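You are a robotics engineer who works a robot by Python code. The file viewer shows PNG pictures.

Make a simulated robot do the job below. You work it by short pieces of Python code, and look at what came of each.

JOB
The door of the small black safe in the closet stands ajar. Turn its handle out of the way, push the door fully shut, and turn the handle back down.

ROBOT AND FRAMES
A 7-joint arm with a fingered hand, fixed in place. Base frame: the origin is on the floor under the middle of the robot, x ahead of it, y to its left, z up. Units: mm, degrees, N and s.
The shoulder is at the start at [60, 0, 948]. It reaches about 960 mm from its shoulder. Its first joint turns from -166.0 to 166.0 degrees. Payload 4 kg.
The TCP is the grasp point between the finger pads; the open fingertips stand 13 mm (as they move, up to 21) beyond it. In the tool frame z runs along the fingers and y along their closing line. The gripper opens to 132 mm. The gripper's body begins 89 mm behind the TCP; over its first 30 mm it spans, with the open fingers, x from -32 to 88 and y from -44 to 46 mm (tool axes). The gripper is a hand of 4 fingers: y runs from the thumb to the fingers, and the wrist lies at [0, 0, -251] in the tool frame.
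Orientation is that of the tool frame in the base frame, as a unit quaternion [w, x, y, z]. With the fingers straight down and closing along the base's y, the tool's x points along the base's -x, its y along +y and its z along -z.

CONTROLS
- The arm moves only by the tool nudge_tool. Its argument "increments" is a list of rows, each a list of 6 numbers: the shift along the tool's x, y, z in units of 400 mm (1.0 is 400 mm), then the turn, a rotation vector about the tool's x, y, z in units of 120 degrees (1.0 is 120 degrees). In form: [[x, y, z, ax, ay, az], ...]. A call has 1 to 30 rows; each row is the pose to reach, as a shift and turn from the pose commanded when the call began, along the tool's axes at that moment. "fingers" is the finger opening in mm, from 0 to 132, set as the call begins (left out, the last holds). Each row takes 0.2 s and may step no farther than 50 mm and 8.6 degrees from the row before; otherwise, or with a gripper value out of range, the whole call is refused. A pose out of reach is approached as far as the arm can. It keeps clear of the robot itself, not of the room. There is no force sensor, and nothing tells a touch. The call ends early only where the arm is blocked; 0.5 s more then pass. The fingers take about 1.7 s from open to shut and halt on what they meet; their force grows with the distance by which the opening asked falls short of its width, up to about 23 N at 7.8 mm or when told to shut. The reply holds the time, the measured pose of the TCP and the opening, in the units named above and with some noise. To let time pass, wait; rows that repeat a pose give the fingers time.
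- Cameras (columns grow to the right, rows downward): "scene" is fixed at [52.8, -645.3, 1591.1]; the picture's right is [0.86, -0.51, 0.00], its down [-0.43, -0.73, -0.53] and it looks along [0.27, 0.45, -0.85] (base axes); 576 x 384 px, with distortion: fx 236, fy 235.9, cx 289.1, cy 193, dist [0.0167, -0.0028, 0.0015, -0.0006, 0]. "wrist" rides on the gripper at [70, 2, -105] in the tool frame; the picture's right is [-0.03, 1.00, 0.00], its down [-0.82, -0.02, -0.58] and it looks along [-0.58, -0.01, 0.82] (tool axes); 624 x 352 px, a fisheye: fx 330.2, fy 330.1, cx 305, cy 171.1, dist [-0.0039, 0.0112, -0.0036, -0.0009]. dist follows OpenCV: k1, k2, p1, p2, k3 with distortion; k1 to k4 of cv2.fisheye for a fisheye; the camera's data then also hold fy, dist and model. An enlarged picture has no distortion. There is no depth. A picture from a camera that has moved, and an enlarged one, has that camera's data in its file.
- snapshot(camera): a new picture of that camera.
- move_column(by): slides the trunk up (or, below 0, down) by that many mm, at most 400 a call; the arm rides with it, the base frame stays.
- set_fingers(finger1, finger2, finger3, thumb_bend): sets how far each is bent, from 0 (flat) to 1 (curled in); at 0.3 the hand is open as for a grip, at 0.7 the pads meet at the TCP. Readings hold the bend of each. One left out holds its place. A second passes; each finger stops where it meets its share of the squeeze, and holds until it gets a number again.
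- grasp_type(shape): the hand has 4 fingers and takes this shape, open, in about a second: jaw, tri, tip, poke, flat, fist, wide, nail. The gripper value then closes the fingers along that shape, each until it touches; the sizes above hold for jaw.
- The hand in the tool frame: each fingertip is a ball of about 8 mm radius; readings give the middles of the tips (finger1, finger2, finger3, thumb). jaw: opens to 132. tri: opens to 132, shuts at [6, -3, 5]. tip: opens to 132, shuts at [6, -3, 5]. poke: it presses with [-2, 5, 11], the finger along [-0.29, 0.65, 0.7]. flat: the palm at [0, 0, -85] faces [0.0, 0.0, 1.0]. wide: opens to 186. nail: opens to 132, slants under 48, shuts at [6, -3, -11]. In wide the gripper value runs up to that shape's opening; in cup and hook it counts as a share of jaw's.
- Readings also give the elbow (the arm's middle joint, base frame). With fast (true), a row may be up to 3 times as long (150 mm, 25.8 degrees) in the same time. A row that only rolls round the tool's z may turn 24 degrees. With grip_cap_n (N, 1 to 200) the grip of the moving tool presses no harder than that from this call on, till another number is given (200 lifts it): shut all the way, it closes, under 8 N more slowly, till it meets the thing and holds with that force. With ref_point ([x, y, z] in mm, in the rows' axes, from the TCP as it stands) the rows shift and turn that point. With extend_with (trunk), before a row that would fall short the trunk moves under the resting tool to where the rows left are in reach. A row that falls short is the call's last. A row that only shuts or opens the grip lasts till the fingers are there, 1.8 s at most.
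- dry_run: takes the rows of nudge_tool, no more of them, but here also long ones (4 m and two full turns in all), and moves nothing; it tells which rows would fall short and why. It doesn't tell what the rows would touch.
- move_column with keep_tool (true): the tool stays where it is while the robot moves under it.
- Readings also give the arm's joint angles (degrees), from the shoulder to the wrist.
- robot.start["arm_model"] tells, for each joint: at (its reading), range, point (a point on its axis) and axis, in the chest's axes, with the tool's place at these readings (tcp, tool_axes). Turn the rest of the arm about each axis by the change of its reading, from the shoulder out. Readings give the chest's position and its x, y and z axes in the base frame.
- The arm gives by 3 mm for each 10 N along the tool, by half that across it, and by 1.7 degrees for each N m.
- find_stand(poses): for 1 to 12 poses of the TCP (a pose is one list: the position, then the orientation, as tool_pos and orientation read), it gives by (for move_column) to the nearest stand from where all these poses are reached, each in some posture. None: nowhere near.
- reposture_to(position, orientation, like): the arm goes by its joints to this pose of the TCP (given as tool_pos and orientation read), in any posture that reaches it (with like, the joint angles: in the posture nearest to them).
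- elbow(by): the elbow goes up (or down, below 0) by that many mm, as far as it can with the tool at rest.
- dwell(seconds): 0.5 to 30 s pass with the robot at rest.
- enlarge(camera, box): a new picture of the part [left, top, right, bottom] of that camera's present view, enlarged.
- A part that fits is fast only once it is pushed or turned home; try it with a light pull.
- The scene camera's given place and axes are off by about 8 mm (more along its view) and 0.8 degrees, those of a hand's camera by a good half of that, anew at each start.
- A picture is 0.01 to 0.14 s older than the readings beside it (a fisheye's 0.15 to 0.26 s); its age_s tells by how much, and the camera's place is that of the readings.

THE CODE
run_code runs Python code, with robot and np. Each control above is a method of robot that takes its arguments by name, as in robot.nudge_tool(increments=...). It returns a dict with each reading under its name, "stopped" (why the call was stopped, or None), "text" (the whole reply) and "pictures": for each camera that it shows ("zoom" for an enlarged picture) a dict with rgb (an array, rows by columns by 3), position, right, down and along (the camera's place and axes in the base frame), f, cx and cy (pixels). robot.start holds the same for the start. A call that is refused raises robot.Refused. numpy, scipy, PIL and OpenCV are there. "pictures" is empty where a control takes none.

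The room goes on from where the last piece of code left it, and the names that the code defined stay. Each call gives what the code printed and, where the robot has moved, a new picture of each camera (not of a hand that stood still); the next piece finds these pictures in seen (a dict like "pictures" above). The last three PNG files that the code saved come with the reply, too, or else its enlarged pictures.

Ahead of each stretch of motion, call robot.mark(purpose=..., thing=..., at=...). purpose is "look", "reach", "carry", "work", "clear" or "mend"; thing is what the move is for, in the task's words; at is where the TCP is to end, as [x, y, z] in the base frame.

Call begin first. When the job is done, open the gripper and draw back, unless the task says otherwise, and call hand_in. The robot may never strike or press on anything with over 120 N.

Request:
begin()

```text
The code runs in /workdir/runs/start0.
clock: 0.0
tool_pos: [374.2, -250.5, 1223.5]
orientation: [-0.001, 0.0, 1.0, 0.0]
gripper_width: 132.0
shape: jaw
bend: [0.3, 0.3, 0.3, 0.3]
fingertips: [[18.3, 73.7, 4.7], [-17.7, 73.9, 4.8], [-18.2, -74.1, 5.1], [18.0, -73.8, 4.5]]
joint angles: [41.8, 13.1, 4.6, 51.8, -1.2, 115.2, -127.8]
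elbow: [151.1, -77.3, 1298.2]
trunk travel left (down, up): [-393.0, 197.0]
chest position: [1.3, 0.1, 949.2]
chest axes: [[1.0, 0.0001, -0.0001], [-0.0001, 1.0, 0.0], [0.0001, 0.0, 1.0]]
at 0 s; pictures: scene, wrist
```

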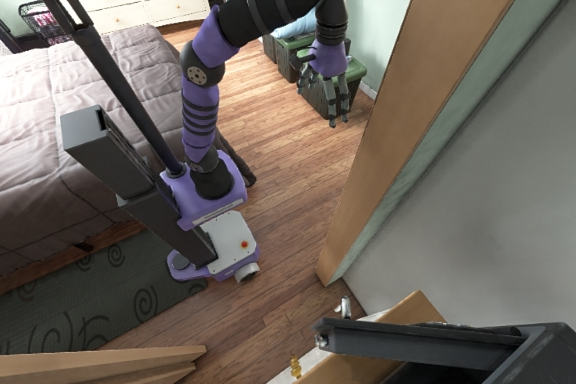

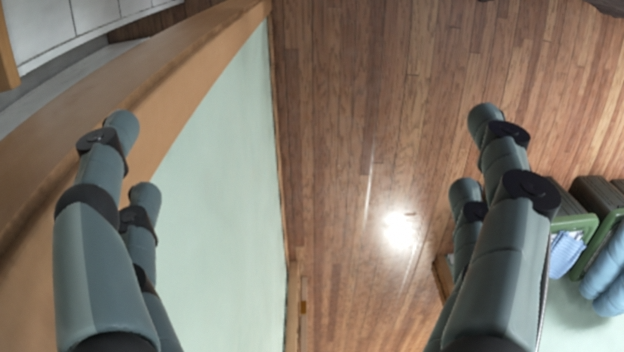

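```python
print(robot.start.keys())
for k,v in robot.start.items():
    if k not in ('pictures','text'): print(k, v)
for c,p in robot.start['pictures'].items():
    print(c,{k:v for k,v in p.items() if k!='rgb'})
r=robot.enlarge(camera='scene', box=[280,240,576,384])
print({k:v for k,v in r['pictures']['zoom'].items() if k!='rgb'})
r=robot.enlarge(camera='scene', box=[290,280,390,370])
```

```text
dict_keys(['stopped', 'text', 'clock', 'tool_pos', 'orientation', 'gripper_width', 'shape', 'bend', 'fingertips', 'joint angles', 'elbow', 'trunk travel left (down, up)', 'chest position', 'chest axes', 'pictures', 'arm_model'])
stopped None
clock 0.0
tool_pos [374.2, -250.5, 1223.5]
orientation [-0.001, 0.0, 1.0, 0.0]
gripper_width 132.0
shape jaw
bend [0.3, 0.3, 0.3, 0.3]
fingertips [[18.3, 73.7, 4.7], [-17.7, 73.9, 4.8], [-18.2, -74.1, 5.1], [18.0, -73.8, 4.5]]
joint angles [41.8, 13.1, 4.6, 51.8, -1.2, 115.2, -127.8]
elbow [151.1, -77.3, 1298.2]
trunk travel left (down, up) [-393.0, 197.0]
chest position [1.3, 0.1, 949.2]
chest axes [[1.0, 0.0001, -0.0001], [-0.0001, 1.0, 0.0], [0.0001, 0.0, 1.0]]
arm_model {'at': [41.81, 13.06, 4.63, 51.79, -1.15, 115.16, -127.78], 'range': [[-164.0, 164.0], [-84.0, 118.0], [-147.0, 147.0], [2.0, 147.0], [-164.0, 164.0], [-115.0, 115.0], [-172.0, 172.0]], 'point': [[59.9, 0.0, -165.4], [59.9, 0.0, 0.2], [78.5, -16.7, 108.2], [151.2, -77.7, 351.8], [213.8, -127.1, 430.8], [374.4, -251.7, 526.4], [374.5, -251.7, 456.4]], 'axis': [[0.0001, 0.0, -1.0], [0.6666, 0.7454, 0.0001], [0.1683, -0.1506, 0.9742], [0.6058, 0.7954, 0.0183], [0.7151, -0.5545, 0.4256], [0.6127, 0.7903, 0.0001], [0.0005, -0.0002, -1.0]], 'slides': [False, False, False, False, False, False, False], 'tcp': [374.6, -251.8, 275.0], 'tool_axes': [[-1.0, 0.0, -0.0005], [0.0, 1.0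, -0.0002], [0.0005, -0.0002, -1.0]]}
scene {'position': array([  52.8, -645.3, 1591.1]), 'right': array([ 0.8624, -0.5063,  0.    ]), 'down': array([-0.4305, -0.7333, -0.5263]), 'along': array([ 0.2664,  0.4538, -0.8503]), 'f': 236.0, 'cx': 289.1, 'cy': 193.0, 'fy': 235.9, 'dist': array([ 0.0167, -0.0028,  0.0015, -0.0006,  0.    ]), 'model': 'radial', 'age_s': 0.066}
wrist {'position': array([ 304.5, -251.1, 1328.2]), 'right': array([0.0251, 0.9997, 0.0014]), 'down': array([ 0.8154, -0.0213,  0.5784]), 'along': array([ 0.5783, -0.0134, -0.8158]), 'f': 330.2, 'cx': 305.0, 'cy': 171.1, 'fy': 330.1, 'dist': array([-0.0039,  0.0112, -0.0036, -0.0009]), 'model': 'fisheye', 'age_s': 0.237}
{'position': array([  52.8, -645.3, 1591.1]), 'right': array([ 0.8624, -0.5063,  0.    ]), 'down': array([-0.4305, -0.7333, -0.5263]), 'along': array([ 0.2664,  0.4538, -0.8503]), 'f': 466.8, 'cx': 17.8, 'cy': 3.6, 'age_s': 0.066}
at 0 s; pictures: 002_zoom.png, 003_zoom.png
```

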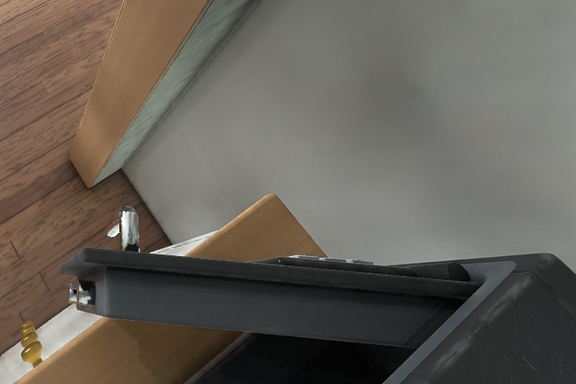

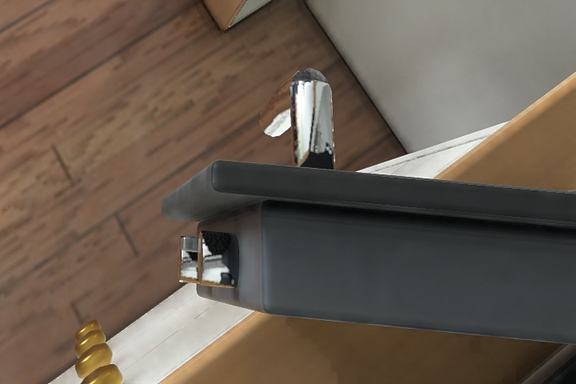

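```python
import cv2
from PIL import Image
from scipy.spatial.transform import Rotation as R
np.set_printoptions(precision=3,suppress=True)
def ray(p,u,v):
    K=np.array([[p['f'],0,p['cx']],[0,p.get('fy',p['f']),p['cy']],[0,0,1.]])
    pt=np.array([[[u,v]]],float)
    m=p.get('model')
    if m=='fisheye': n=cv2.fisheye.undistortPoints(pt,K,np.array(p['dist']))[0,0]
    elif m=='radial': n=cv2.undistortPoints(pt,K,np.array(p['dist']))[0,0]
    else: n=np.array([(u-p['cx'])/p['f'],(v-p['cy'])/p['f']])
    d=n[0]*np.array(p['right'])+n[1]*np.array(p['down'])+np.array(p['along'])
    return np.array(p['position'],float),d/np.linalg.norm(d)
def atz(p,u,v,z):
    o,d=ray(p,u,v); return o+d*(z-o[2])/d[2]
def proj(p,X):
    X=np.atleast_2d(np.array(X,float))-np.array(p['position'])
    C=np.stack([X@p['right'],X@p['down'],X@p['along']],1)
    K=np.array([[p['f'],0,p['cx']],[0,p.get('fy',p['f']),p['cy']],[0,0,1.]])
    m=p.get('model')
    if m=='fisheye': return cv2.fisheye.projectPoints(C[None],np.zeros(3),np.zeros(3),K,np.array(p['dist']))[0][0]
    if m=='radial': return cv2.projectPoints(C,np.zeros(3),np.zeros(3),K,np.array(p['dist']))[0][:,0]
    return C[:,:2]/C[:,2:]*p['f']+np.array([p['cx'],p['cy']])
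S0=robot.start['pictures']['scene']; W0=robot.start['pictures']['wrist']
for n,uv in dict(jambL=(317,271),jambM=(326,286),jambR=(341,277),wall=(366,315),ldoor=(205,348),ldoor2=(195,368)).items(): print(n,atz(S0,*uv,0))
for z in (900,1000,1100,1200,1300,1400):
    print(z,[atz(S0,*uv,z) for uv in [(324,318),(520,336),(563,323),(420,290),(300,378),(345,300)]])
r=robot.enlarge(camera='scene', box=[400,270,576,384])
r=robot.enlarge(camera='scene', box=[150,260,400,384])
r=robot.enlarge(camera='wrist', box=[0,0,312,176])
```

```text
jambL [ 404.467 -408.379    0.   ]
jambM [ 401.877 -514.156    0.   ]
jambR [ 517.491 -518.211    0.   ]
wall [ 514.076 -767.986    0.   ]
ldoor [-370.239 -437.064    0.   ]
ldoor2 [-446.488 -495.15     0.   ]
900 [array([ 155.048, -649.33 ,  900.   ]), array([ 552.42 , -924.023,  900.   ]), array([ 672.937, -960.833,  900.   ]), array([ 420.161, -725.587,  900.   ]), array([  37.77 , -720.837,  900.   ]), array([ 227.966, -642.878,  900.   ])]
1000 [array([ 140.253, -648.747, 1000.   ]), array([ 480.126, -883.693, 1000.   ]), array([ 583.205, -915.176, 1000.   ]), array([ 367.005, -713.969, 1000.   ]), array([  39.945, -709.907, 1000.   ]), array([ 202.62 , -643.228, 1000.   ])]
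1100 [array([ 125.458, -648.164, 1100.   ]), array([ 407.833, -843.363, 1100.   ]), array([ 493.473, -869.519, 1100.   ]), array([ 313.849, -702.352, 1100.   ]), array([  42.12 , -698.977, 1100.   ]), array([ 177.274, -643.579, 1100.   ])]
1200 [array([ 110.663, -647.581, 1200.   ]), array([ 335.54 , -803.032, 1200.   ]), array([ 403.741, -823.863, 1200.   ]), array([ 260.693, -690.735, 1200.   ]), array([  44.294, -688.047, 1200.   ]), array([ 151.928, -643.929, 1200.   ])]
1300 [array([  95.868, -646.998, 1300.   ]), array([ 263.246, -762.702, 1300.   ]), array([ 314.01 , -778.206, 1300.   ]), array([ 207.537, -679.118, 1300.   ]), array([  46.469, -677.117, 1300.   ]), array([ 126.582, -644.28 , 1300.   ])]
1400 [array([  81.073, -646.414, 1400.   ]), array([ 190.953, -722.371, 1400.   ]), array([ 224.278, -732.55 , 1400.   ]), array([ 154.381, -667.501, 1400.   ]), array([  48.644, -666.187, 1400.   ]), array([ 101.236, -644.63 , 1400.   ])]
at 0 s; pictures: 004_zoom.png, 005_zoom.png, 006_zoom.png
```

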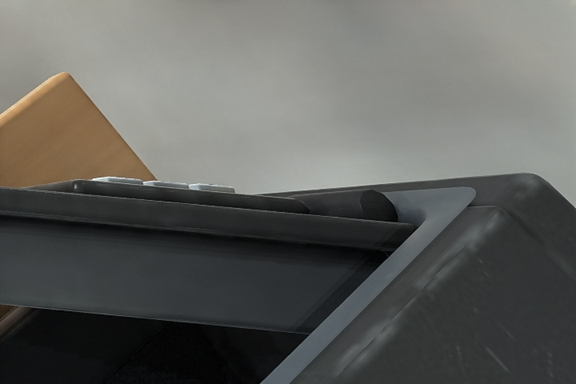

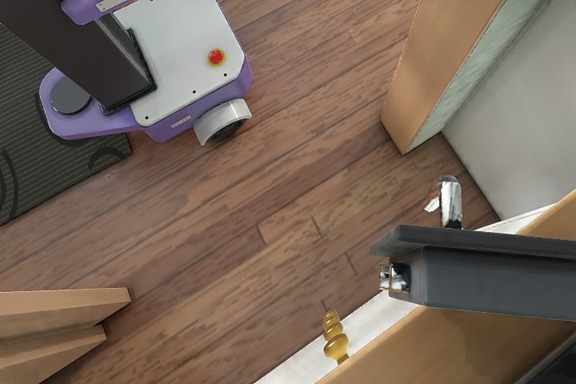

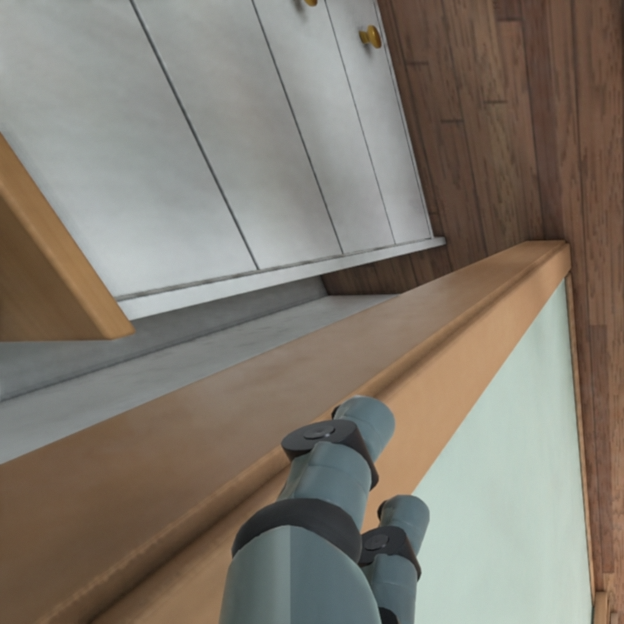

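```python
def tri(*rays):
    A=np.zeros((3,3));b=np.zeros(3)
    for o,d in rays:
        M=np.eye(3)-np.outer(d,d);A+=M;b+=M@o
    X=np.linalg.solve(A,b)
    return X,[float(np.linalg.norm(np.cross(X-o,d))) for o,d in rays]
Zw=r['pictures']['zoom']
print({k:v for k,v in Zw.items() if k!='rgb'})
Zs=robot.enlarge(camera='scene', box=[400,270,576,384])['pictures']['zoom']
print(tri(ray(Zw,112,337),ray(Zs,65,73)))
print('floor',atz(Zw,445,242,0),atz(Zw,528,241,0),atz(Zw,568,243,0),atz(Zw,570,272,0),atz(Zw,328,294,0))
r=robot.enlarge(camera='scene', box=[300,285,364,355])
r=robot.enlarge(camera='scene', box=[470,300,576,384])
```

```text
{'position': array([ 304.5, -251.1, 1328.2]), 'right': array([0.025, 1.   , 0.001]), 'down': array([ 0.815, -0.021,  0.578]), 'along': array([ 0.578, -0.013, -0.816]), 'f': 399.0, 'cx': 614.5, 'cy': 480.1, 'age_s': 0.237}
(array([ 396.386, -719.538,  946.744]), [2.8132530623741334, 2.8132530623741325])
floor [ 397.183 -737.503    0.   ] [ 400.721 -499.401    0.   ] [ 408.536 -385.389    0.   ] [ 483.03  -386.325    0.   ] [  524.479 -1132.787     0.   ]
at 0 s; pictures: 007_zoom.png, 008_zoom.png, 009_zoom.png
```

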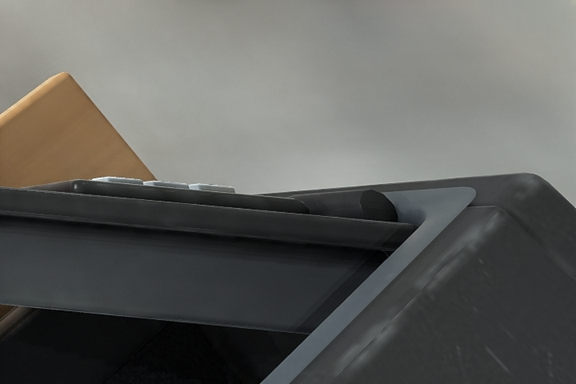

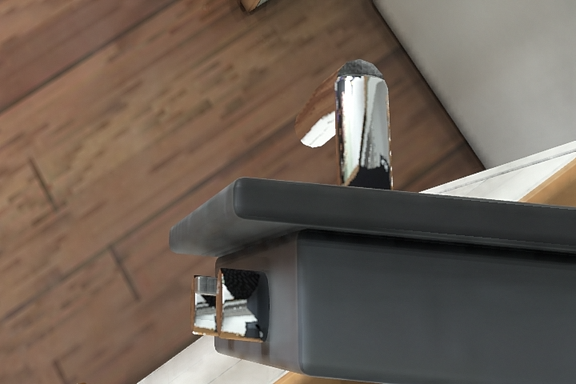

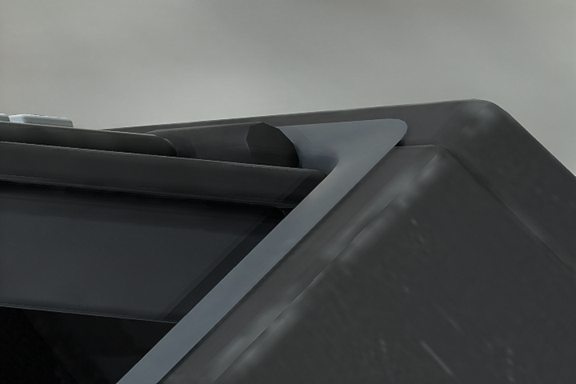

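```python
Z1=robot.enlarge(camera='scene', box=[300,285,364,355])['pictures']['zoom']
Z2=r['pictures']['zoom']
for zb in (960,975,990):
    b=atz(Z1,170,230,zb); b2=atz(Z1,170,252,zb)
    o,d=ray(Z1,238,179)
    t=np.dot(b[:2]-o[:2],d[:2])/np.dot(d[:2],d[:2]); print(zb,b,b2,o+t*d)
for z in (1200,1230,1260):
    print(z,atz(Z1,238,179,z),atz(Z1,238,218,z),atz(Z1,300,230,z),atz(Z1,302,375,z),atz(Z2,270,145,z),atz(Z2,405,125,z+10),atz(Z2,120,383,z+10),atz(Z2,480,100,z+20))
for z in (1080,1100,1130,1160): print(z,atz(Z1,365,188,z),atz(Z1,360,62,z),atz(Z1,315,135,z-70))
AM=robot.start['arm_model']
def fk(q,chest=(1.3,0.1,949.2),pts=False):
    T=np.eye(4);P=[]
    for i in range(7):
        a=np.array(AM['axis'][i]);a=a/np.linalg.norm(a);p=np.array(AM['point'][i])
        P.append((T@np.r_[p,1])[:3]+chest)
        Rm=R.from_rotvec(a*np.radians(q[i]-AM['at'][i])).as_matrix()
        M=np.eye(4);M[:3,:3]=Rm;M[:3,3]=p-Rm@p
        T=T@M
    pos=(T@np.r_[AM['tcp'],1])[:3]+chest
    Rt=T[:3,:3]@np.array(AM['tool_axes']).T
    return (pos,Rt,np.array(P)) if pts else (pos,Rt)
print(fk(AM['at'],pts=True))
```

```text
960 [ 109.423 -648.142  960.   ] [ 105.053 -654.827  960.   ] [ 109.455 -646.301 1202.579]
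975 [ 108.077 -648.074  975.   ] [ 103.811 -654.601  975.   ] [ 108.109 -646.278 1211.813]
990 [ 106.731 -648.007  990.   ] [ 102.569 -654.374  990.   ] [ 106.762 -646.254 1221.047]
1200 [ 109.831 -646.308 1200.   ] [ 104.674 -653.75  1200.   ] [ 116.997 -664.149 1200.   ] [  98.903 -689.765 1200.   ] [ 334.724 -796.282 1200.   ] [ 367.954 -810.03  1210.   ] [ 238.922 -806.235 1210.   ] [ 385.588 -813.307 1220.   ]
1230 [ 105.457 -646.231 1230.   ] [ 100.695 -653.102 1230.   ] [ 112.072 -662.704 1230.   ] [  95.366 -686.354 1230.   ] [ 313.098 -784.7   1230.   ] [ 343.145 -797.062 1240.   ] [ 224.271 -793.566 1240.   ] [ 358.685 -799.725 1250.   ]
1260 [ 101.082 -646.153 1260.   ] [  96.716 -652.454 1260.   ] [ 107.148 -661.258 1260.   ] [  91.83  -682.944 1260.   ] [ 291.473 -773.119 1260.   ] [ 318.336 -784.095 1270.   ] [ 209.619 -780.897 1270.   ] [ 331.782 -786.144 1280.   ]
1080 [ 163.472 -671.027 1080.   ] [ 186.644 -638.014 1080.   ] [ 172.938 -649.503 1010.   ]
1100 [ 159.141 -670.02  1100.   ] [ 181.407 -638.299 1100.   ] [ 168.803 -649.358 1030.   ]
1130 [ 152.645 -668.51  1130.   ] [ 173.551 -638.727 1130.   ] [ 162.601 -649.141 1060.   ]
1160 [ 146.149 -667.    1160.   ] [ 165.694 -639.155 1160.   ] [ 156.399 -648.924 1090.   ]
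(array([ 375.9, -251.7, 1224.2]), array([[-1.   ,  0.   ,  0.001],
       [ 0.   ,  1.   , -0.   ],
       [-0.001, -0.   , -1.   ]]), array([[  61.2,    0.1,  783.8],
       [  61.2,    0.1,  949.4],
       [  79.8,  -16.6, 1057.4],
       [ 152.5,  -77.6, 1301. ],
       [ 215.1, -127. , 1380. ],
       [ 375.7, -251.6, 1475.6],
       [ 375.8, -251.6, 1405.6]]))
at 0 s; pictures: 010_zoom.png
```

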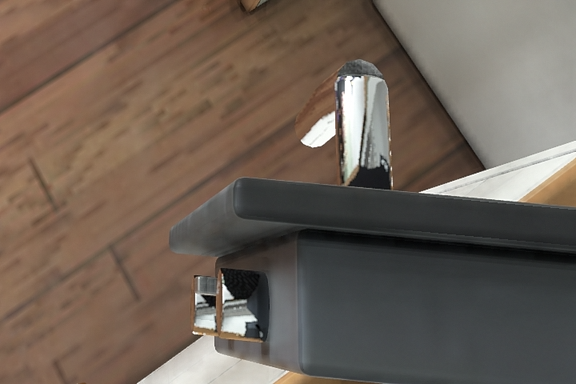

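```python
from scipy.spatial.transform import Slerp
def Rq(q): return R.from_quat([q[1],q[2],q[3],q[0]])
def qR(Rm):
    q=Rm.as_quat(); return [q[3],q[0],q[1],q[2]]
def toolR(yaw,roll=0,pitch=0):
    # yaw: degrees of the door normal from +y toward +x ; tool z = -normal ; camera up at roll 0
    a=np.radians(yaw); z=np.array([-np.sin(a),-np.cos(a),0]); x=np.array([0,0,1.]); y=np.cross(z,x)
    return R.from_matrix(np.stack([x,y,z],1))*R.from_euler('y',pitch,degrees=True)*R.from_euler('z',roll,degrees=True)
cmd=[np.array(robot.start['tool_pos'],float),Rq(robot.start['orientation'])]
def rows_for(poses):
    p0,R0=cmd; out=[]
    for p,Rm in poses:
        out.append(list(R0.inv().apply(np.array(p)-p0)/400)+list(np.degrees((R0.inv()*Rm).as_rotvec())/120))
    return [[float(v) for v in r_] for r_ in out]
def steps(poses):
    ps=[tuple(cmd)]+list(poses)
    return max(np.linalg.norm(np.array(b[0])-a[0]) for a,b in zip(ps,ps[1:])),max(np.degrees((a[1].inv()*b[1]).magnitude()) for a,b in zip(ps,ps[1:]))
def ease(n,k=0.25):
    t=(np.arange(n)+0.5)/n; v=np.minimum(1,np.minimum(t,1-t)/k); s=np.cumsum(v); return s/s[-1]
def line(p1,R1,n,k=0.25,ctrl=None):
    p0,R0=cmd; sl=Slerp([0,1],R.concatenate([R0,R1])); p1=np.array(p1,float)
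    c=(p0+p1)/2 if ctrl is None else np.array(ctrl,float)
    return [((1-s)**2*p0+2*s*(1-s)*c+s*s*p1,sl(min(1,s))) for s in ease(n,k)]
def show(r):
    print({k:r[k] for k in ('stopped','clock','tool_pos','orientation','gripper_width','bend','fingertips','joint angles','elbow','chest position') if k in r})
    e=cmd[1].inv().apply(np.array(r['tool_pos'])-cmd[0]); er=np.degrees((cmd[1].inv()*Rq(r['orientation'])).as_rotvec())
    print('err tool frame',e,er)
def go(poses,**kw):
    global last
    r=robot.nudge_tool(increments=rows_for(poses),**kw)
    cmd[0]=np.array(poses[-1][0],float);cmd[1]=poses[-1][1]
    last=r; show(r); return r
P=line([215,-510,1130],toolR(22),19,k=0.2,ctrl=[270,-350,1170])
print(steps(P))
d=robot.dry_run(increments=rows_for(P)); print(d['text'])
for p,Rm in P: print(p,p+Rm.apply([0,0,-251]),p+Rm.apply([0,-60,0]),p+Rm.apply([88,0,-105]))
r=robot.enlarge(camera='scene', box=[170,0,400,150])
```

```text
(np.float64(22.08241400917346), np.float64(7.109479454169639))
every row is in reach
fingertips at the last pose, as now bent (base frame): [[145.0, -488.0, 1147.0], [145.0, -488.0, 1111.0], [283.0, -544.0, 1112.0], [282.0, -544.0, 1148.0]]
[ 372.401 -252.226 1222.575] [ 375.859 -250.211 1473.543] [ 372.883 -312.222 1223.05 ] [ 285.859 -252.08  1328.78 ]
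[ 367.048 -257.458 1219.814] [ 379.268 -249.263 1470.382] [ 369.007 -317.397 1221.679] [ 284.311 -256.765 1329.007]
[ 358.273 -266.36  1215.251] [ 384.705 -247.442 1464.138] [ 362.796 -326.051 1219.308] [ 282.071 -264.396 1329.086]
[ 346.298 -279.202 1208.949] [ 391.641 -244.51  1453.37 ] [ 354.591 -338.231 1215.789] [ 279.573 -274.722 1328.518]
[ 333.705 -293.648 1202.218] [ 398.02  -241.041 1439.067] [ 346.281 -351.55  1211.664] [ 277.571 -285.495 1326.924]
[ 321.538 -308.616 1195.605] [ 402.917 -237.542 1422.159] [ 338.527 -364.983 1207.185] [ 276.151 -295.869 1324.238]
[ 309.795 -324.108 1189.107] [ 406.069 -234.297 1402.804] [ 331.264 -378.556 1202.318] [ 275.148 -305.914 1320.399]
[ 298.478 -340.123 1182.727] [ 407.248 -231.595 1381.201] [ 324.421 -392.297 1197.039] [ 274.395 -315.713 1315.366]
[ 287.586 -356.66  1176.463] [ 406.261 -229.722 1357.582] [ 317.93  -406.241 1191.33 ] [ 273.731 -325.363 1309.119]
[ 277.12  -373.721 1170.316] [ 402.956 -228.963 1332.216] [ 311.723 -420.428 1185.183] [ 272.999 -334.969 1301.657]
[ 267.079 -391.304 1164.286] [ 397.223 -229.591 1305.397] [ 305.735 -434.903 1178.598] [ 272.048 -344.646 1293.   ]
[ 257.463 -409.411 1158.372] [ 388.995 -231.866 1277.445] [ 299.904 -449.713 1171.583] [ 270.74  -354.515 1283.189]
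[ 248.273 -428.04  1152.575] [ 378.251 -236.033 1248.699] [ 294.171 -464.908 1164.156] [ 268.945 -364.703 1272.283]
[ 239.507 -447.193 1146.895] [ 365.016 -242.314 1219.513] [ 288.482 -480.543 1156.341] [ 266.551 -375.341 1260.362]
[ 231.167 -466.868 1141.331] [ 349.357 -250.906 1190.246] [ 282.792 -496.67  1148.171] [ 263.46  -386.558 1247.522]
[ 223.862 -485.453 1136.31 ] [ 332.887 -261.013 1163.534] [ 277.513 -512.007 1140.367] [ 259.926 -397.514 1234.977]
[ 218.865 -499.    1132.784] [ 319.988 -269.583 1144.759] [ 273.706 -523.27  1134.649] [ 256.969 -405.764 1225.651]
[ 215.955 -507.236 1130.693] [ 311.818 -275.283 1133.665] [ 271.402 -530.158 1131.168] [ 255.015 -410.901 1219.927]
[ 215. -510. 1130.] [ 309.026 -277.277 1130.   ] [ 270.631 -532.476 1130.   ] [ 254.334 -412.646 1218.   ]
at 0 s; pictures: scene, wrist, 012_zoom.png
```

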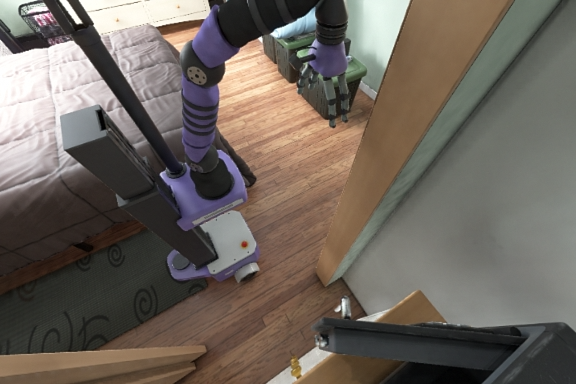

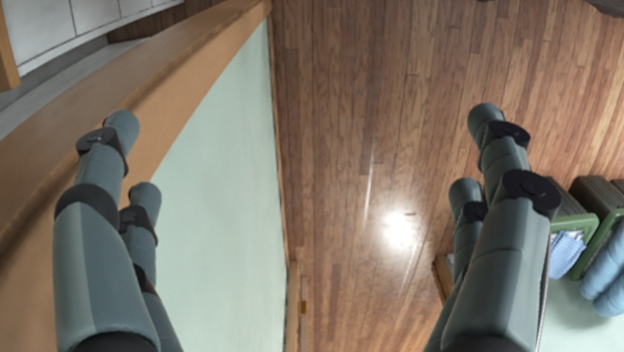

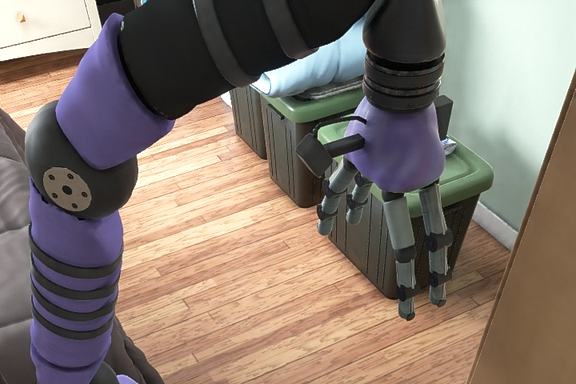

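```python
robot.mark(purpose='reach',thing="the safe's handle",at=[215,-510,1130])
r=go(P,fingers=80)
```

```text
{'stopped': None, 'clock': 4.1, 'tool_pos': [216.9, -511.0, 1127.8], 'orientation': [-0.586, -0.394, 0.588, -0.396], 'gripper_width': 79.3, 'bend': [0.46, 0.46, 0.46, 0.46], 'fingertips': [[17.4, 47.1, 6.0], [-17.3, 48.2, 4.9], [-18.3, -47.8, 5.6], [18.0, -48.3, 4.6]], 'joint angles': [43.3, 8.9, -5.2, 120.3, -106.8, 69.4, -137.3], 'elbow': [126.7, -68.9, 1307.5], 'chest position': [1.3, 0.0, 949.2]}
err tool frame [-2.2   -2.136  0.215] [-0.126 -0.044  0.225]
at 4 s; pictures: scene, wrist
```

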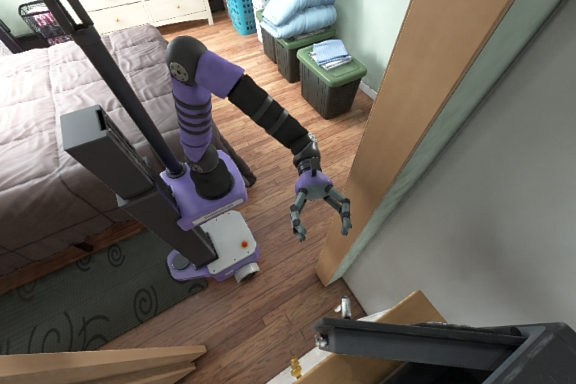

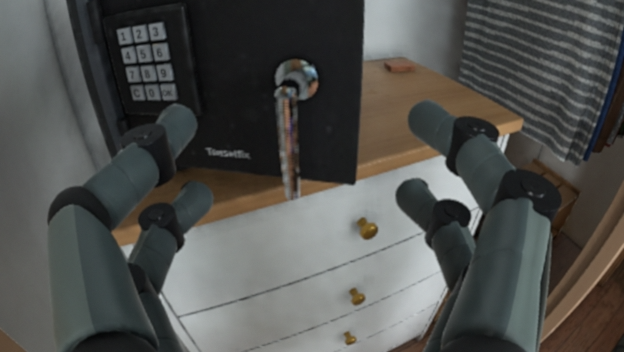

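```python
W1=seen['wrist'];S1=seen['scene']
print({k:v for k,v in W1.items() if k!='rgb'})
A1=robot.enlarge(camera='wrist', box=[215,45,385,215])['pictures']['zoom']
A2=robot.enlarge(camera='wrist', box=[50,0,400,230])['pictures']['zoom']
A3=robot.enlarge(camera='scene', box=[270,130,390,250])['pictures']['zoom']
for A in (A1,A2,A3): print({k:v for k,v in A.items() if k!='rgb'},A['rgb'].shape)
```

```text
{'position': array([ 253.6, -413.6, 1197. ]), 'right': array([-0.927,  0.375, -0.029]), 'down': array([ 0.238,  0.527, -0.816]), 'along': array([-0.29 , -0.763, -0.577]), 'f': 330.2, 'cx': 305.0, 'cy': 171.1, 'fy': 330.1, 'dist': array([-0.004,  0.011, -0.004, -0.001]), 'model': 'fisheye', 'age_s': 0.229}
{'position': array([ 253.6, -413.6, 1197. ]), 'right': array([-0.927,  0.375, -0.029]), 'down': array([ 0.238,  0.527, -0.816]), 'along': array([-0.29 , -0.763, -0.577]), 'f': 1124.6, 'cx': 330.9, 'cy': 466.9, 'age_s': 0.229} (624, 624, 3)
{'position': array([ 253.6, -413.6, 1197. ]), 'right': array([-0.927,  0.375, -0.029]), 'down': array([ 0.238,  0.527, -0.816]), 'along': array([-0.29 , -0.763, -0.577]), 'f': 434.6, 'cx': 481.7, 'cy': 424.0, 'age_s': 0.229} (624, 624, 3)
{'position': array([  52.8, -645.3, 1591.1]), 'right': array([ 0.862, -0.506,  0.   ]), 'down': array([-0.43 , -0.733, -0.526]), 'along': array([ 0.266,  0.454, -0.85 ]), 'f': 755.7, 'cx': 157.2, 'cy': 201.7, 'age_s': 0.092} (384, 576, 3)
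at 4 s; pictures: 016_zoom.png, 017_zoom.png, 018_zoom.png
```

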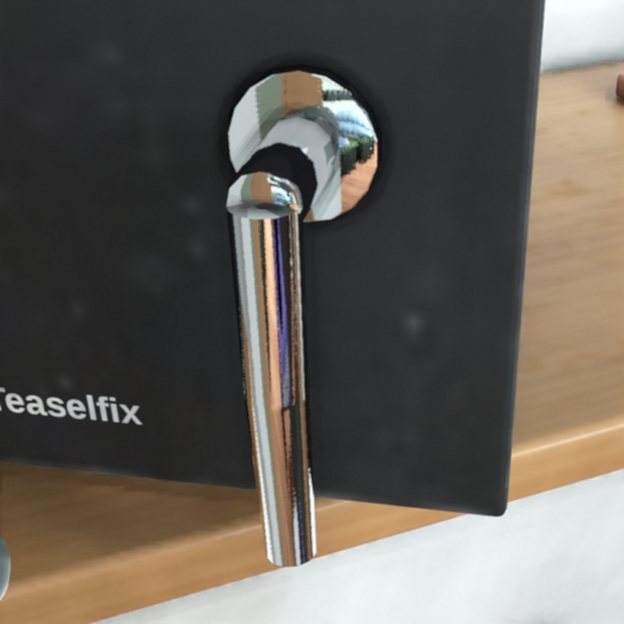

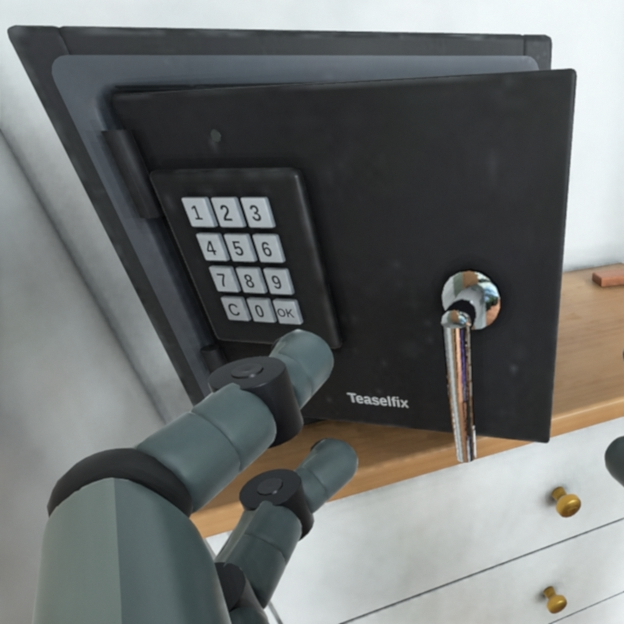

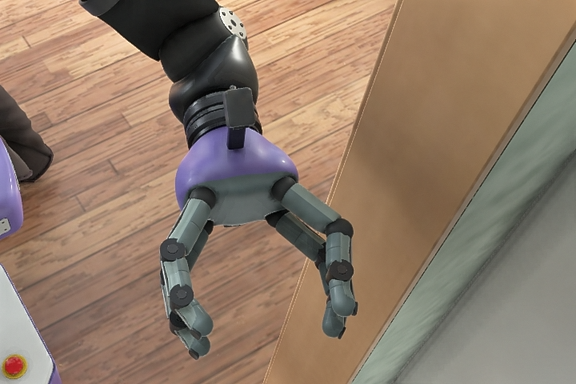

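```python
pairs=dict(topfree=((Z1,238,179),(A2,575,69)),botfree=((Z1,170,230),(A1,506,516)),dome=((Z1,360,76),(A1,264,190)),levertip=((Z1,317,135),(A1,291,555)),
 safeTL=((Z2,480,100),(A2,9,28)),frameTL=((Z2,405,123),(A2,54,58)),hingetop=((Z2,270,145),(A2,111,132)))
for n,(a,b) in pairs.items(): print(n,*tri(ray(*a),ray(*b)))
Rt=Rq(last['orientation']);tp=np.array(last['tool_pos'])
tips=tp+Rt.apply(last['fingertips'])
print(tips);print(proj(A3,tips));print(proj(W1,tips));print(proj(A2,tips))
def draw(p,X,name,sc=1,col=(255,0,0)):
    im=np.ascontiguousarray(p['rgb']).copy()
    if sc!=1: im=cv2.resize(im,None,fx=sc,fy=sc,interpolation=cv2.INTER_CUBIC)
    for u,v in proj(p,X): cv2.circle(im,(int(round((u+.5)*sc)),int(round((v+.5)*sc))),2,col,-1)
    Image.fromarray(im).save(name)
draw(A3,tips,'a.png',2);draw(W1,tips,'b.png',2)
```

```text
topfree [ 108.802 -646.9   1214.348] [1.225365009221074, 1.2253650092212063]
botfree [ 107.386 -648.147  984.547] [0.20147847203604458, 0.2014784720359979]
dome [ 178.978 -642.319 1102.96 ] [1.1226002442712806, 1.1226002442712821]
levertip [ 177.157 -649.896  991.477] [0.3512317158615213, 0.3512317158614642]
safeTL [ 369.358 -803.205 1242.016] [2.7583345880669445, 2.758334588066819]
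frameTL [ 355.125 -801.169 1229.686] [2.3620948339138943, 2.3620948339137486]
hingetop [ 342.211 -798.485 1194.345] [2.8267488818407673, 2.826748881840828]
[[ 170.941 -498.805 1145.01 ]
 [ 170.472 -497.398 1110.307]
 [ 259.142 -534.205 1109.683]
 [ 259.84  -533.439 1145.986]]
[[201.083 322.819]
 [196.823 341.623]
 [335.876 323.663]
 [347.398 300.15 ]]
[[425.907 113.193]
 [415.59  186.786]
 [197.107 191.558]
 [176.706 119.003]]
[[650.264 343.243]
 [633.124 445.484]
 [334.168 451.983]
 [302.122 351.056]]
at 4 s; pictures: a.png, b.png
```

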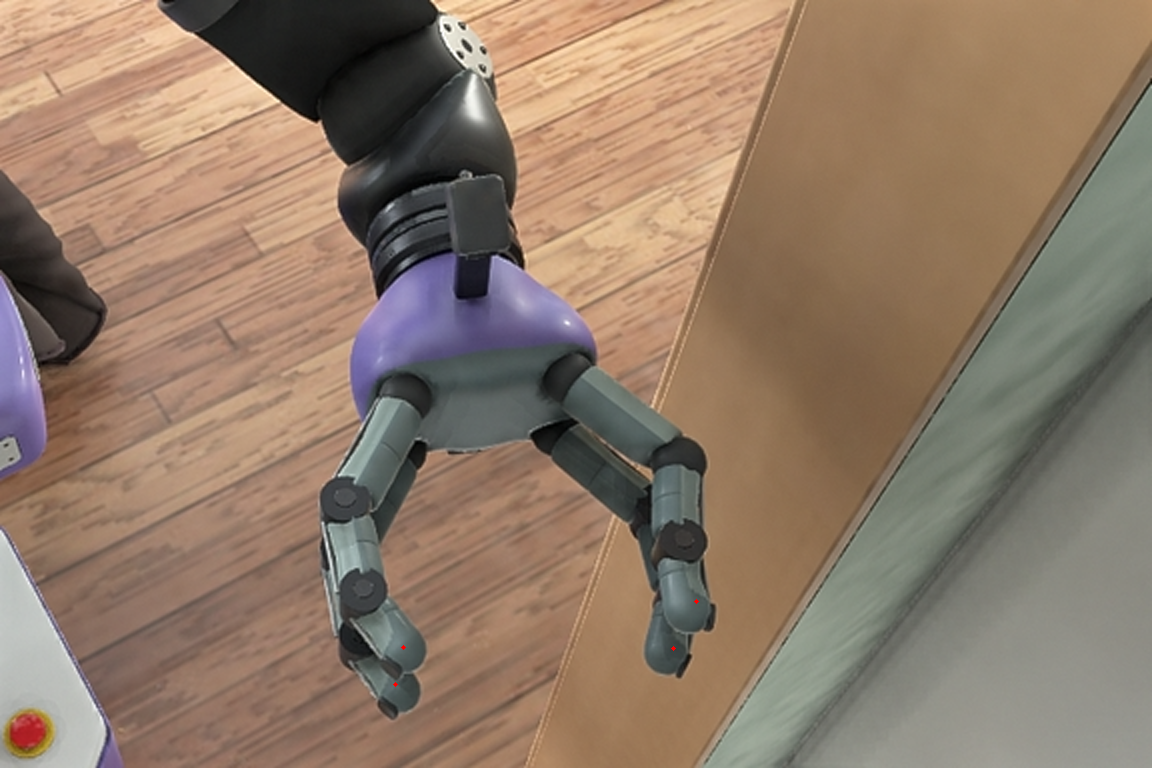

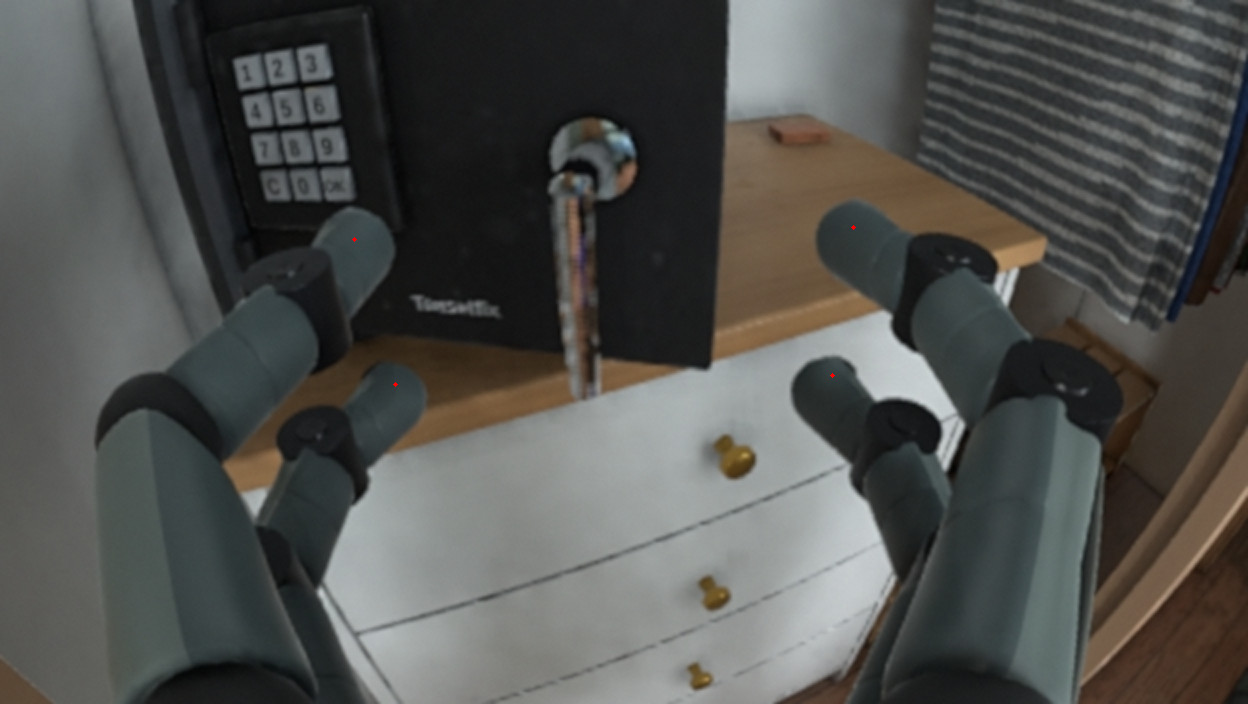

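```python
B1=robot.enlarge(camera='scene', box=[325,288,365,328])['pictures']['zoom']
B2=robot.enlarge(camera='scene', box=[300,270,576,384])['pictures']['zoom']
B3=robot.enlarge(camera='wrist', box=[60,0,200,140])['pictures']['zoom']
def atplane(p,u,v,P0,n):
    o,d=ray(p,u,v); return o+d*np.dot(np.array(P0)-o,n)/np.dot(d,n)
print('door top outer edge',atz(Z1,245,178,1214),atz(Z1,575,205,1214))
print('door top inner edge',atz(Z1,245,220,1214),atz(Z1,575,252,1214),atz(Z2,2,180,1214),atz(Z2,290,208,1214))
print('door bottom edge wrist',atz(A1,500,516,982),atz(A1,5,462,982),atz(A2,310,418,982))
print('frame',atz(Z2,405,135,1230),atz(Z2,160,383,1230),atz(Z2,118,383,1214),atz(Z2,335,172,1214))
print('dresser edge',atz(W1,115,232,947),atz(W1,521,120,947),atz(A1,5,590,947),atz(A1,620,420,947))
```

```text
door top outer edge [ 109.458 -646.989 1214.   ] [ 177.854 -694.166 1214.   ]
door top inner edge [ 104.082 -654.701 1214.   ] [ 170.789 -701.932 1214.   ] [ 248.117 -756.335 1214.   ] [ 314.785 -803.565 1214.   ]
door bottom edge wrist [ 107.474 -651.849  982.   ] [ 244.858 -746.011  982.   ] [ 281.64  -769.662  982.   ]
frame [ 348.924 -802.84  1230.   ] [ 238.144 -803.067 1230.   ] [ 236.499 -804.27  1214.   ] [ 334.747 -804.848 1214.   ]
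dresser edge [ 379.92  -721.143  947.   ] [-330.821 -730.147  947.   ] [ 255.162 -722.813  947.   ] [   8.998 -726.41   947.   ]
at 4 s; pictures: 019_zoom.png, 020_zoom.png, 021_zoom.png
```

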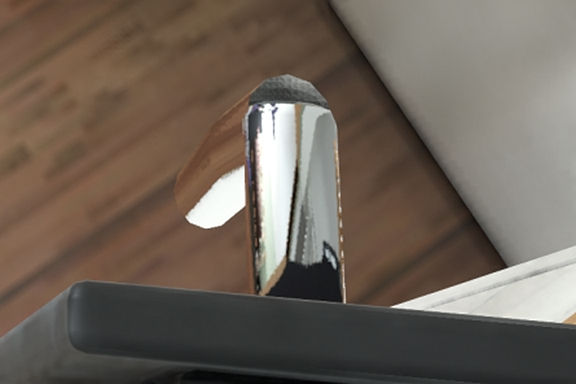

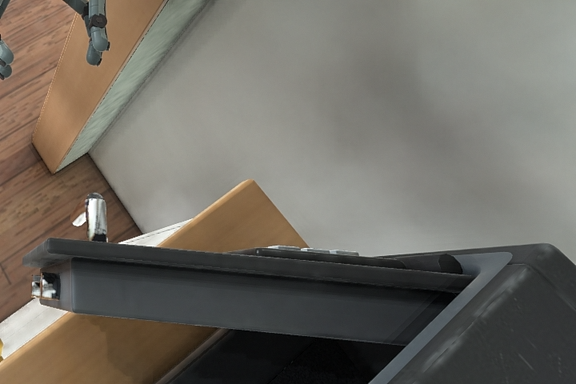

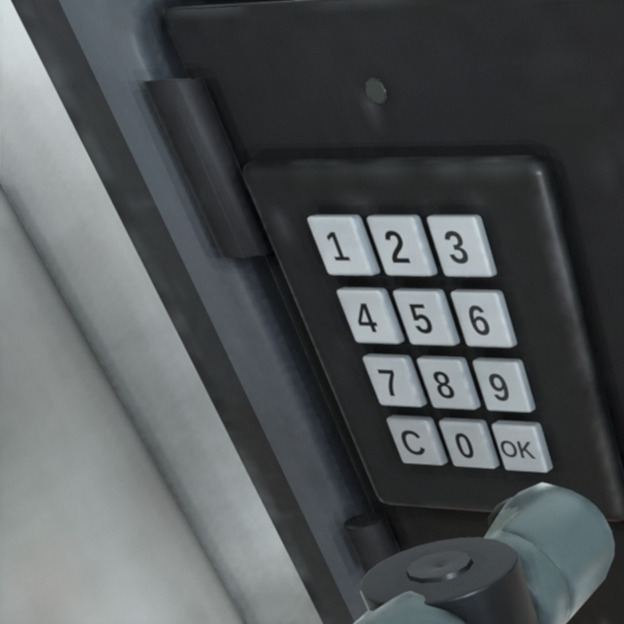

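```python
a0=34.8
nrm=np.array([np.sin(np.radians(a0)),np.cos(np.radians(a0)),0]); tng=np.array([-nrm[1],nrm[0],0])  # tng: hinge -> free edge
D0=np.array([108.3,-647.3,0])
def dc(X): X=np.array(X)-D0; return np.array([X@tng,X@nrm,X[2]])
print('hinge',*tri(ray(B3,177,79),ray(Z2,270,145)))
H,_=tri(ray(B3,177,79),ray(Z2,270,145)); print(dc(H))
for off in (0,3,6):
    c=atplane(A1,303,146,D0+off*nrm,nrm); print('rosette',off,c,dc(c),'dia',np.linalg.norm(atplane(A1,228,146,D0+off*nrm,nrm)-atplane(A1,379,146,D0+off*nrm,nrm)))
X,e=tri(ray(B1,289,112),ray(A1,264,205));print('lever top',X,dc(X),e)
X,e=tri(ray(B1,206,198),ray(A1,291,553));print('lever tip',X,dc(X),e)
for z in (1095,1100,1105):
    print(z,[dc(atz(B1,u,v,z)) for u,v in [(253,295),(345,300),(245,120),(337,125),(289,75)]])
for off in (35,40,45):
    print(off,[dc(atplane(A1,u,v,D0+off*nrm,nrm)) for u,v in [(229,225),(301,225),(265,552),(317,552),(264,172)]])
```

```text
hinge [ 339.454 -797.839 1196.024] [1.542897861635805, 1.5428978616358067]
[-275.727    8.308 1196.024]
rosette 0 [ 156.472 -680.78  1097.507] [ -58.664   -0.    1097.507] dia 40.22327226643635
rosette 3 [ 157.532 -677.864 1098.593] [ -57.87     3.    1098.593] dia 39.784197116083796
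rosette 6 [ 158.592 -674.947 1099.679] [ -57.076    6.    1099.679] dia 39.34512196573108
lever top [ 179.012 -643.467 1099.064] [ -55.877   43.503 1099.064] [0.9567166746131919, 0.9567166746131406]
lever tip [ 177.014 -647.823  993.567] [-56.723  38.786 993.567] [0.41172672893801343, 0.4117267289381208]
1095 [array([ -47.335,   10.829, 1095.   ]), array([ -64.89 ,   11.323, 1095.   ]), array([ -46.959,   41.744, 1095.   ]), array([ -65.162,   42.224, 1095.   ]), array([ -56.085,   50.774, 1095.   ])]
1100 [array([ -46.387,   10.417, 1100.   ]), array([ -63.765,   10.906, 1100.   ]), array([ -46.015,   41.021, 1100.   ]), array([ -64.034,   41.496, 1100.   ]), array([ -55.049,   49.96 , 1100.   ])]
1105 [array([ -45.439,   10.005, 1105.   ]), array([ -62.64 ,   10.489, 1105.   ]), array([ -45.071,   40.298, 1105.   ]), array([ -62.906,   40.768, 1105.   ]), array([ -54.012,   49.145, 1105.   ])]
35 [array([ -68.482,   35.   , 1090.03 ]), array([ -50.728,   35.   , 1091.212]), array([-66.104,  35.   , 989.49 ]), array([-50.531,  35.   , 991.907]), array([ -58.93 ,   35.   , 1103.614])]
40 [array([ -66.761,   40.   , 1092.26 ]), array([ -49.377,   40.   , 1093.418]), array([-64.433,  40.   , 993.817]), array([-49.184,  40.   , 996.183]), array([ -57.408,   40.   , 1105.561])]
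45 [array([ -65.04,   45.  , 1094.49]), array([ -48.026,   45.   , 1095.623]), array([-62.761,  45.   , 998.143]), array([ -47.837,   45.   , 1000.459]), array([ -55.886,   45.   , 1107.508])]
at 4 s; pictures: none, as the robot has not moved
```

```python
rs=[robot.snapshot(camera='wrist') for _ in range(4)]
print([r_.get('tool_pos') for r_ in rs],[r_.get('orientation') for r_ in rs])
HUB=D0-56.7*tng+41*nrm+np.array([0,0,1098.5]); HINGE=np.array([339.5,-798,0])
G0=HUB+np.array([0,0,-54.]); RG=toolR(a0-6,0,-11)
def pose(turn,shut,G=None,Rg=None):
    G=G0 if G is None else G; Rg=RG if Rg is None else Rg
    Q=R.from_rotvec(-nrm*np.radians(turn)); p=HUB+Q.apply(G-HUB); Rm=Q*Rg
    Dr=R.from_euler('z',shut,degrees=True)
    return HINGE+Dr.apply(p-HINGE),Dr*Rm
print(HUB,G0)
for t,s in [(0,0),(30,0),(60,0),(90,0),(90,17),(90,35),(45,35),(0,35),(-45,0),(-90,0)]:
    p,Rm=pose(t,s); print(t,s,p,'wrist',p+Rm.apply([0,0,-251]))
seq=[pose(*a) for a in [(0,0),(30,0),(60,0),(90,0),(90,17),(90,35),(45,35),(0,35)]]
print(robot.dry_run(increments=rows_for(seq))['text'])
seq=[pose(*a) for a in [(0,0),(-15,0),(-30,0),(-45,0),(-60,0),(-90,0),(-90,17),(-90,35),(-45,35),(0,35)]]
print(robot.dry_run(increments=rows_for(seq))['text'])
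print('keypad edge',dc(atplane(A2,300,178,D0+8*nrm,nrm)),dc(atplane(A2,340,345,D0+8*nrm,nrm)))
```

```text
[None, None, None, None] [None, None, None, None]
[ 178.258 -645.992 1098.5  ] [ 178.258 -645.992 1044.5  ]
0 0 [ 178.258 -645.992 1044.5  ] wrist [ 296.957 -430.081 1092.393]
30 0 [ 200.429 -661.402 1051.735] wrist [ 302.298 -433.792 1080.334]
60 0 [ 216.66  -672.682 1071.5  ] wrist [ 311.874 -440.448 1073.142]
90 0 [ 222.6   -676.811 1098.5  ] wrist [ 323.12  -448.264 1072.745]
90 17 [ 192.276 -716.284 1098.5  ] wrist [ 221.583 -468.335 1072.745]
90 35 [ 174.23  -765.778 1098.5  ] wrist [ 125.482 -520.908 1072.745]
45 35 [ 158.414 -765.834 1060.316] wrist [ 105.482 -520.978 1075.97 ]
0 35 [ 120.231 -765.967 1044.5  ] wrist [  93.621 -521.02  1092.393]
-45 0 [ 146.904 -624.2   1060.316] wrist [ 299.605 -431.921 1112.393]
-90 0 [ 133.916 -615.174 1098.5  ] wrist [ 313.091 -441.294 1124.255]
every row is in reach
fingertips at the last pose, as now bent (base frame): [[74.0, -781.0, 1060.0], [74.0, -774.0, 1025.0], [169.0, -764.0, 1025.0], [170.0, -770.0, 1061.0]]
would fall short: row 3, 4, 5, 6, 7, 8 (row 3: joint 7 at its end (1 is at the shoulder); short by 4.0 mm and 4.0 degrees; another posture of the arm reaches the last pose; with extend_with the robot looks for a place from which the rows are in reach)
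fingertips at the last pose, as now bent (base frame): [[74.0, -781.0, 1060.0], [74.0, -774.0, 1025.0], [169.0, -764.0, 1025.0], [170.0, -770.0, 1061.0]]
keypad edge [-159.354    8.    1170.032] [-158.907    8.    1061.102]
at 4 s; pictures: scene, wrist
```

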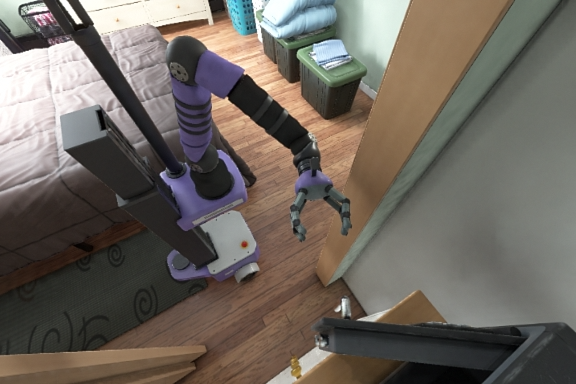

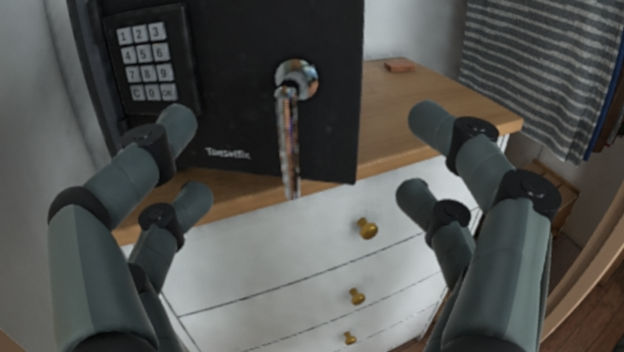

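```python
cmd[0]=cmd[0]+np.array([1.3,-1.0,-1.5])
p,Rm=pose(0,0)
P=line(p,Rm,11,k=0.3,ctrl=p+Rm.apply([0,0,-85]))
print(steps(P))
robot.mark(purpose='reach',thing="the safe's handle",at=[float(v) for v in p])
r=go(P,fingers=50)
W2=robot.snapshot(camera='wrist')['pictures']['wrist']
C1=robot.enlarge(camera='scene', box=[300,265,400,355])['pictures']['zoom']
lev=[HUB+np.array([0,0,-d_]) for d_ in (0,36,72,106)]
draw(W2,lev+[HUB-38*nrm],'b.png',2);draw(C1,lev,'a.png',1)
```

```text
(np.float64(22.11309034549034), np.float64(1.6728584371619437))
{'stopped': None, 'clock': 6.8, 'tool_pos': [177.4, -646.7, 1045.5], 'orientation': [-0.546, -0.393, 0.663, -0.327], 'gripper_width': 50.2, 'bend': [0.55, 0.55, 0.55, 0.55], 'fingertips': [[17.7, 33.4, 5.7], [-17.2, 33.2, 5.0], [-18.9, -32.9, 5.0], [17.2, -31.8, 5.6]], 'joint angles': [55.3, 27.4, -8.0, 99.5, -99.4, 54.2, -142.3], 'elbow': [173.2, -167.8, 1258.3], 'chest position': [1.3, 0.1, 949.7]}
err tool frame [1.179 0.411 0.824] [0.369 0.096 0.188]
at 7 s; pictures: scene, wrist, b.png, a.png
```

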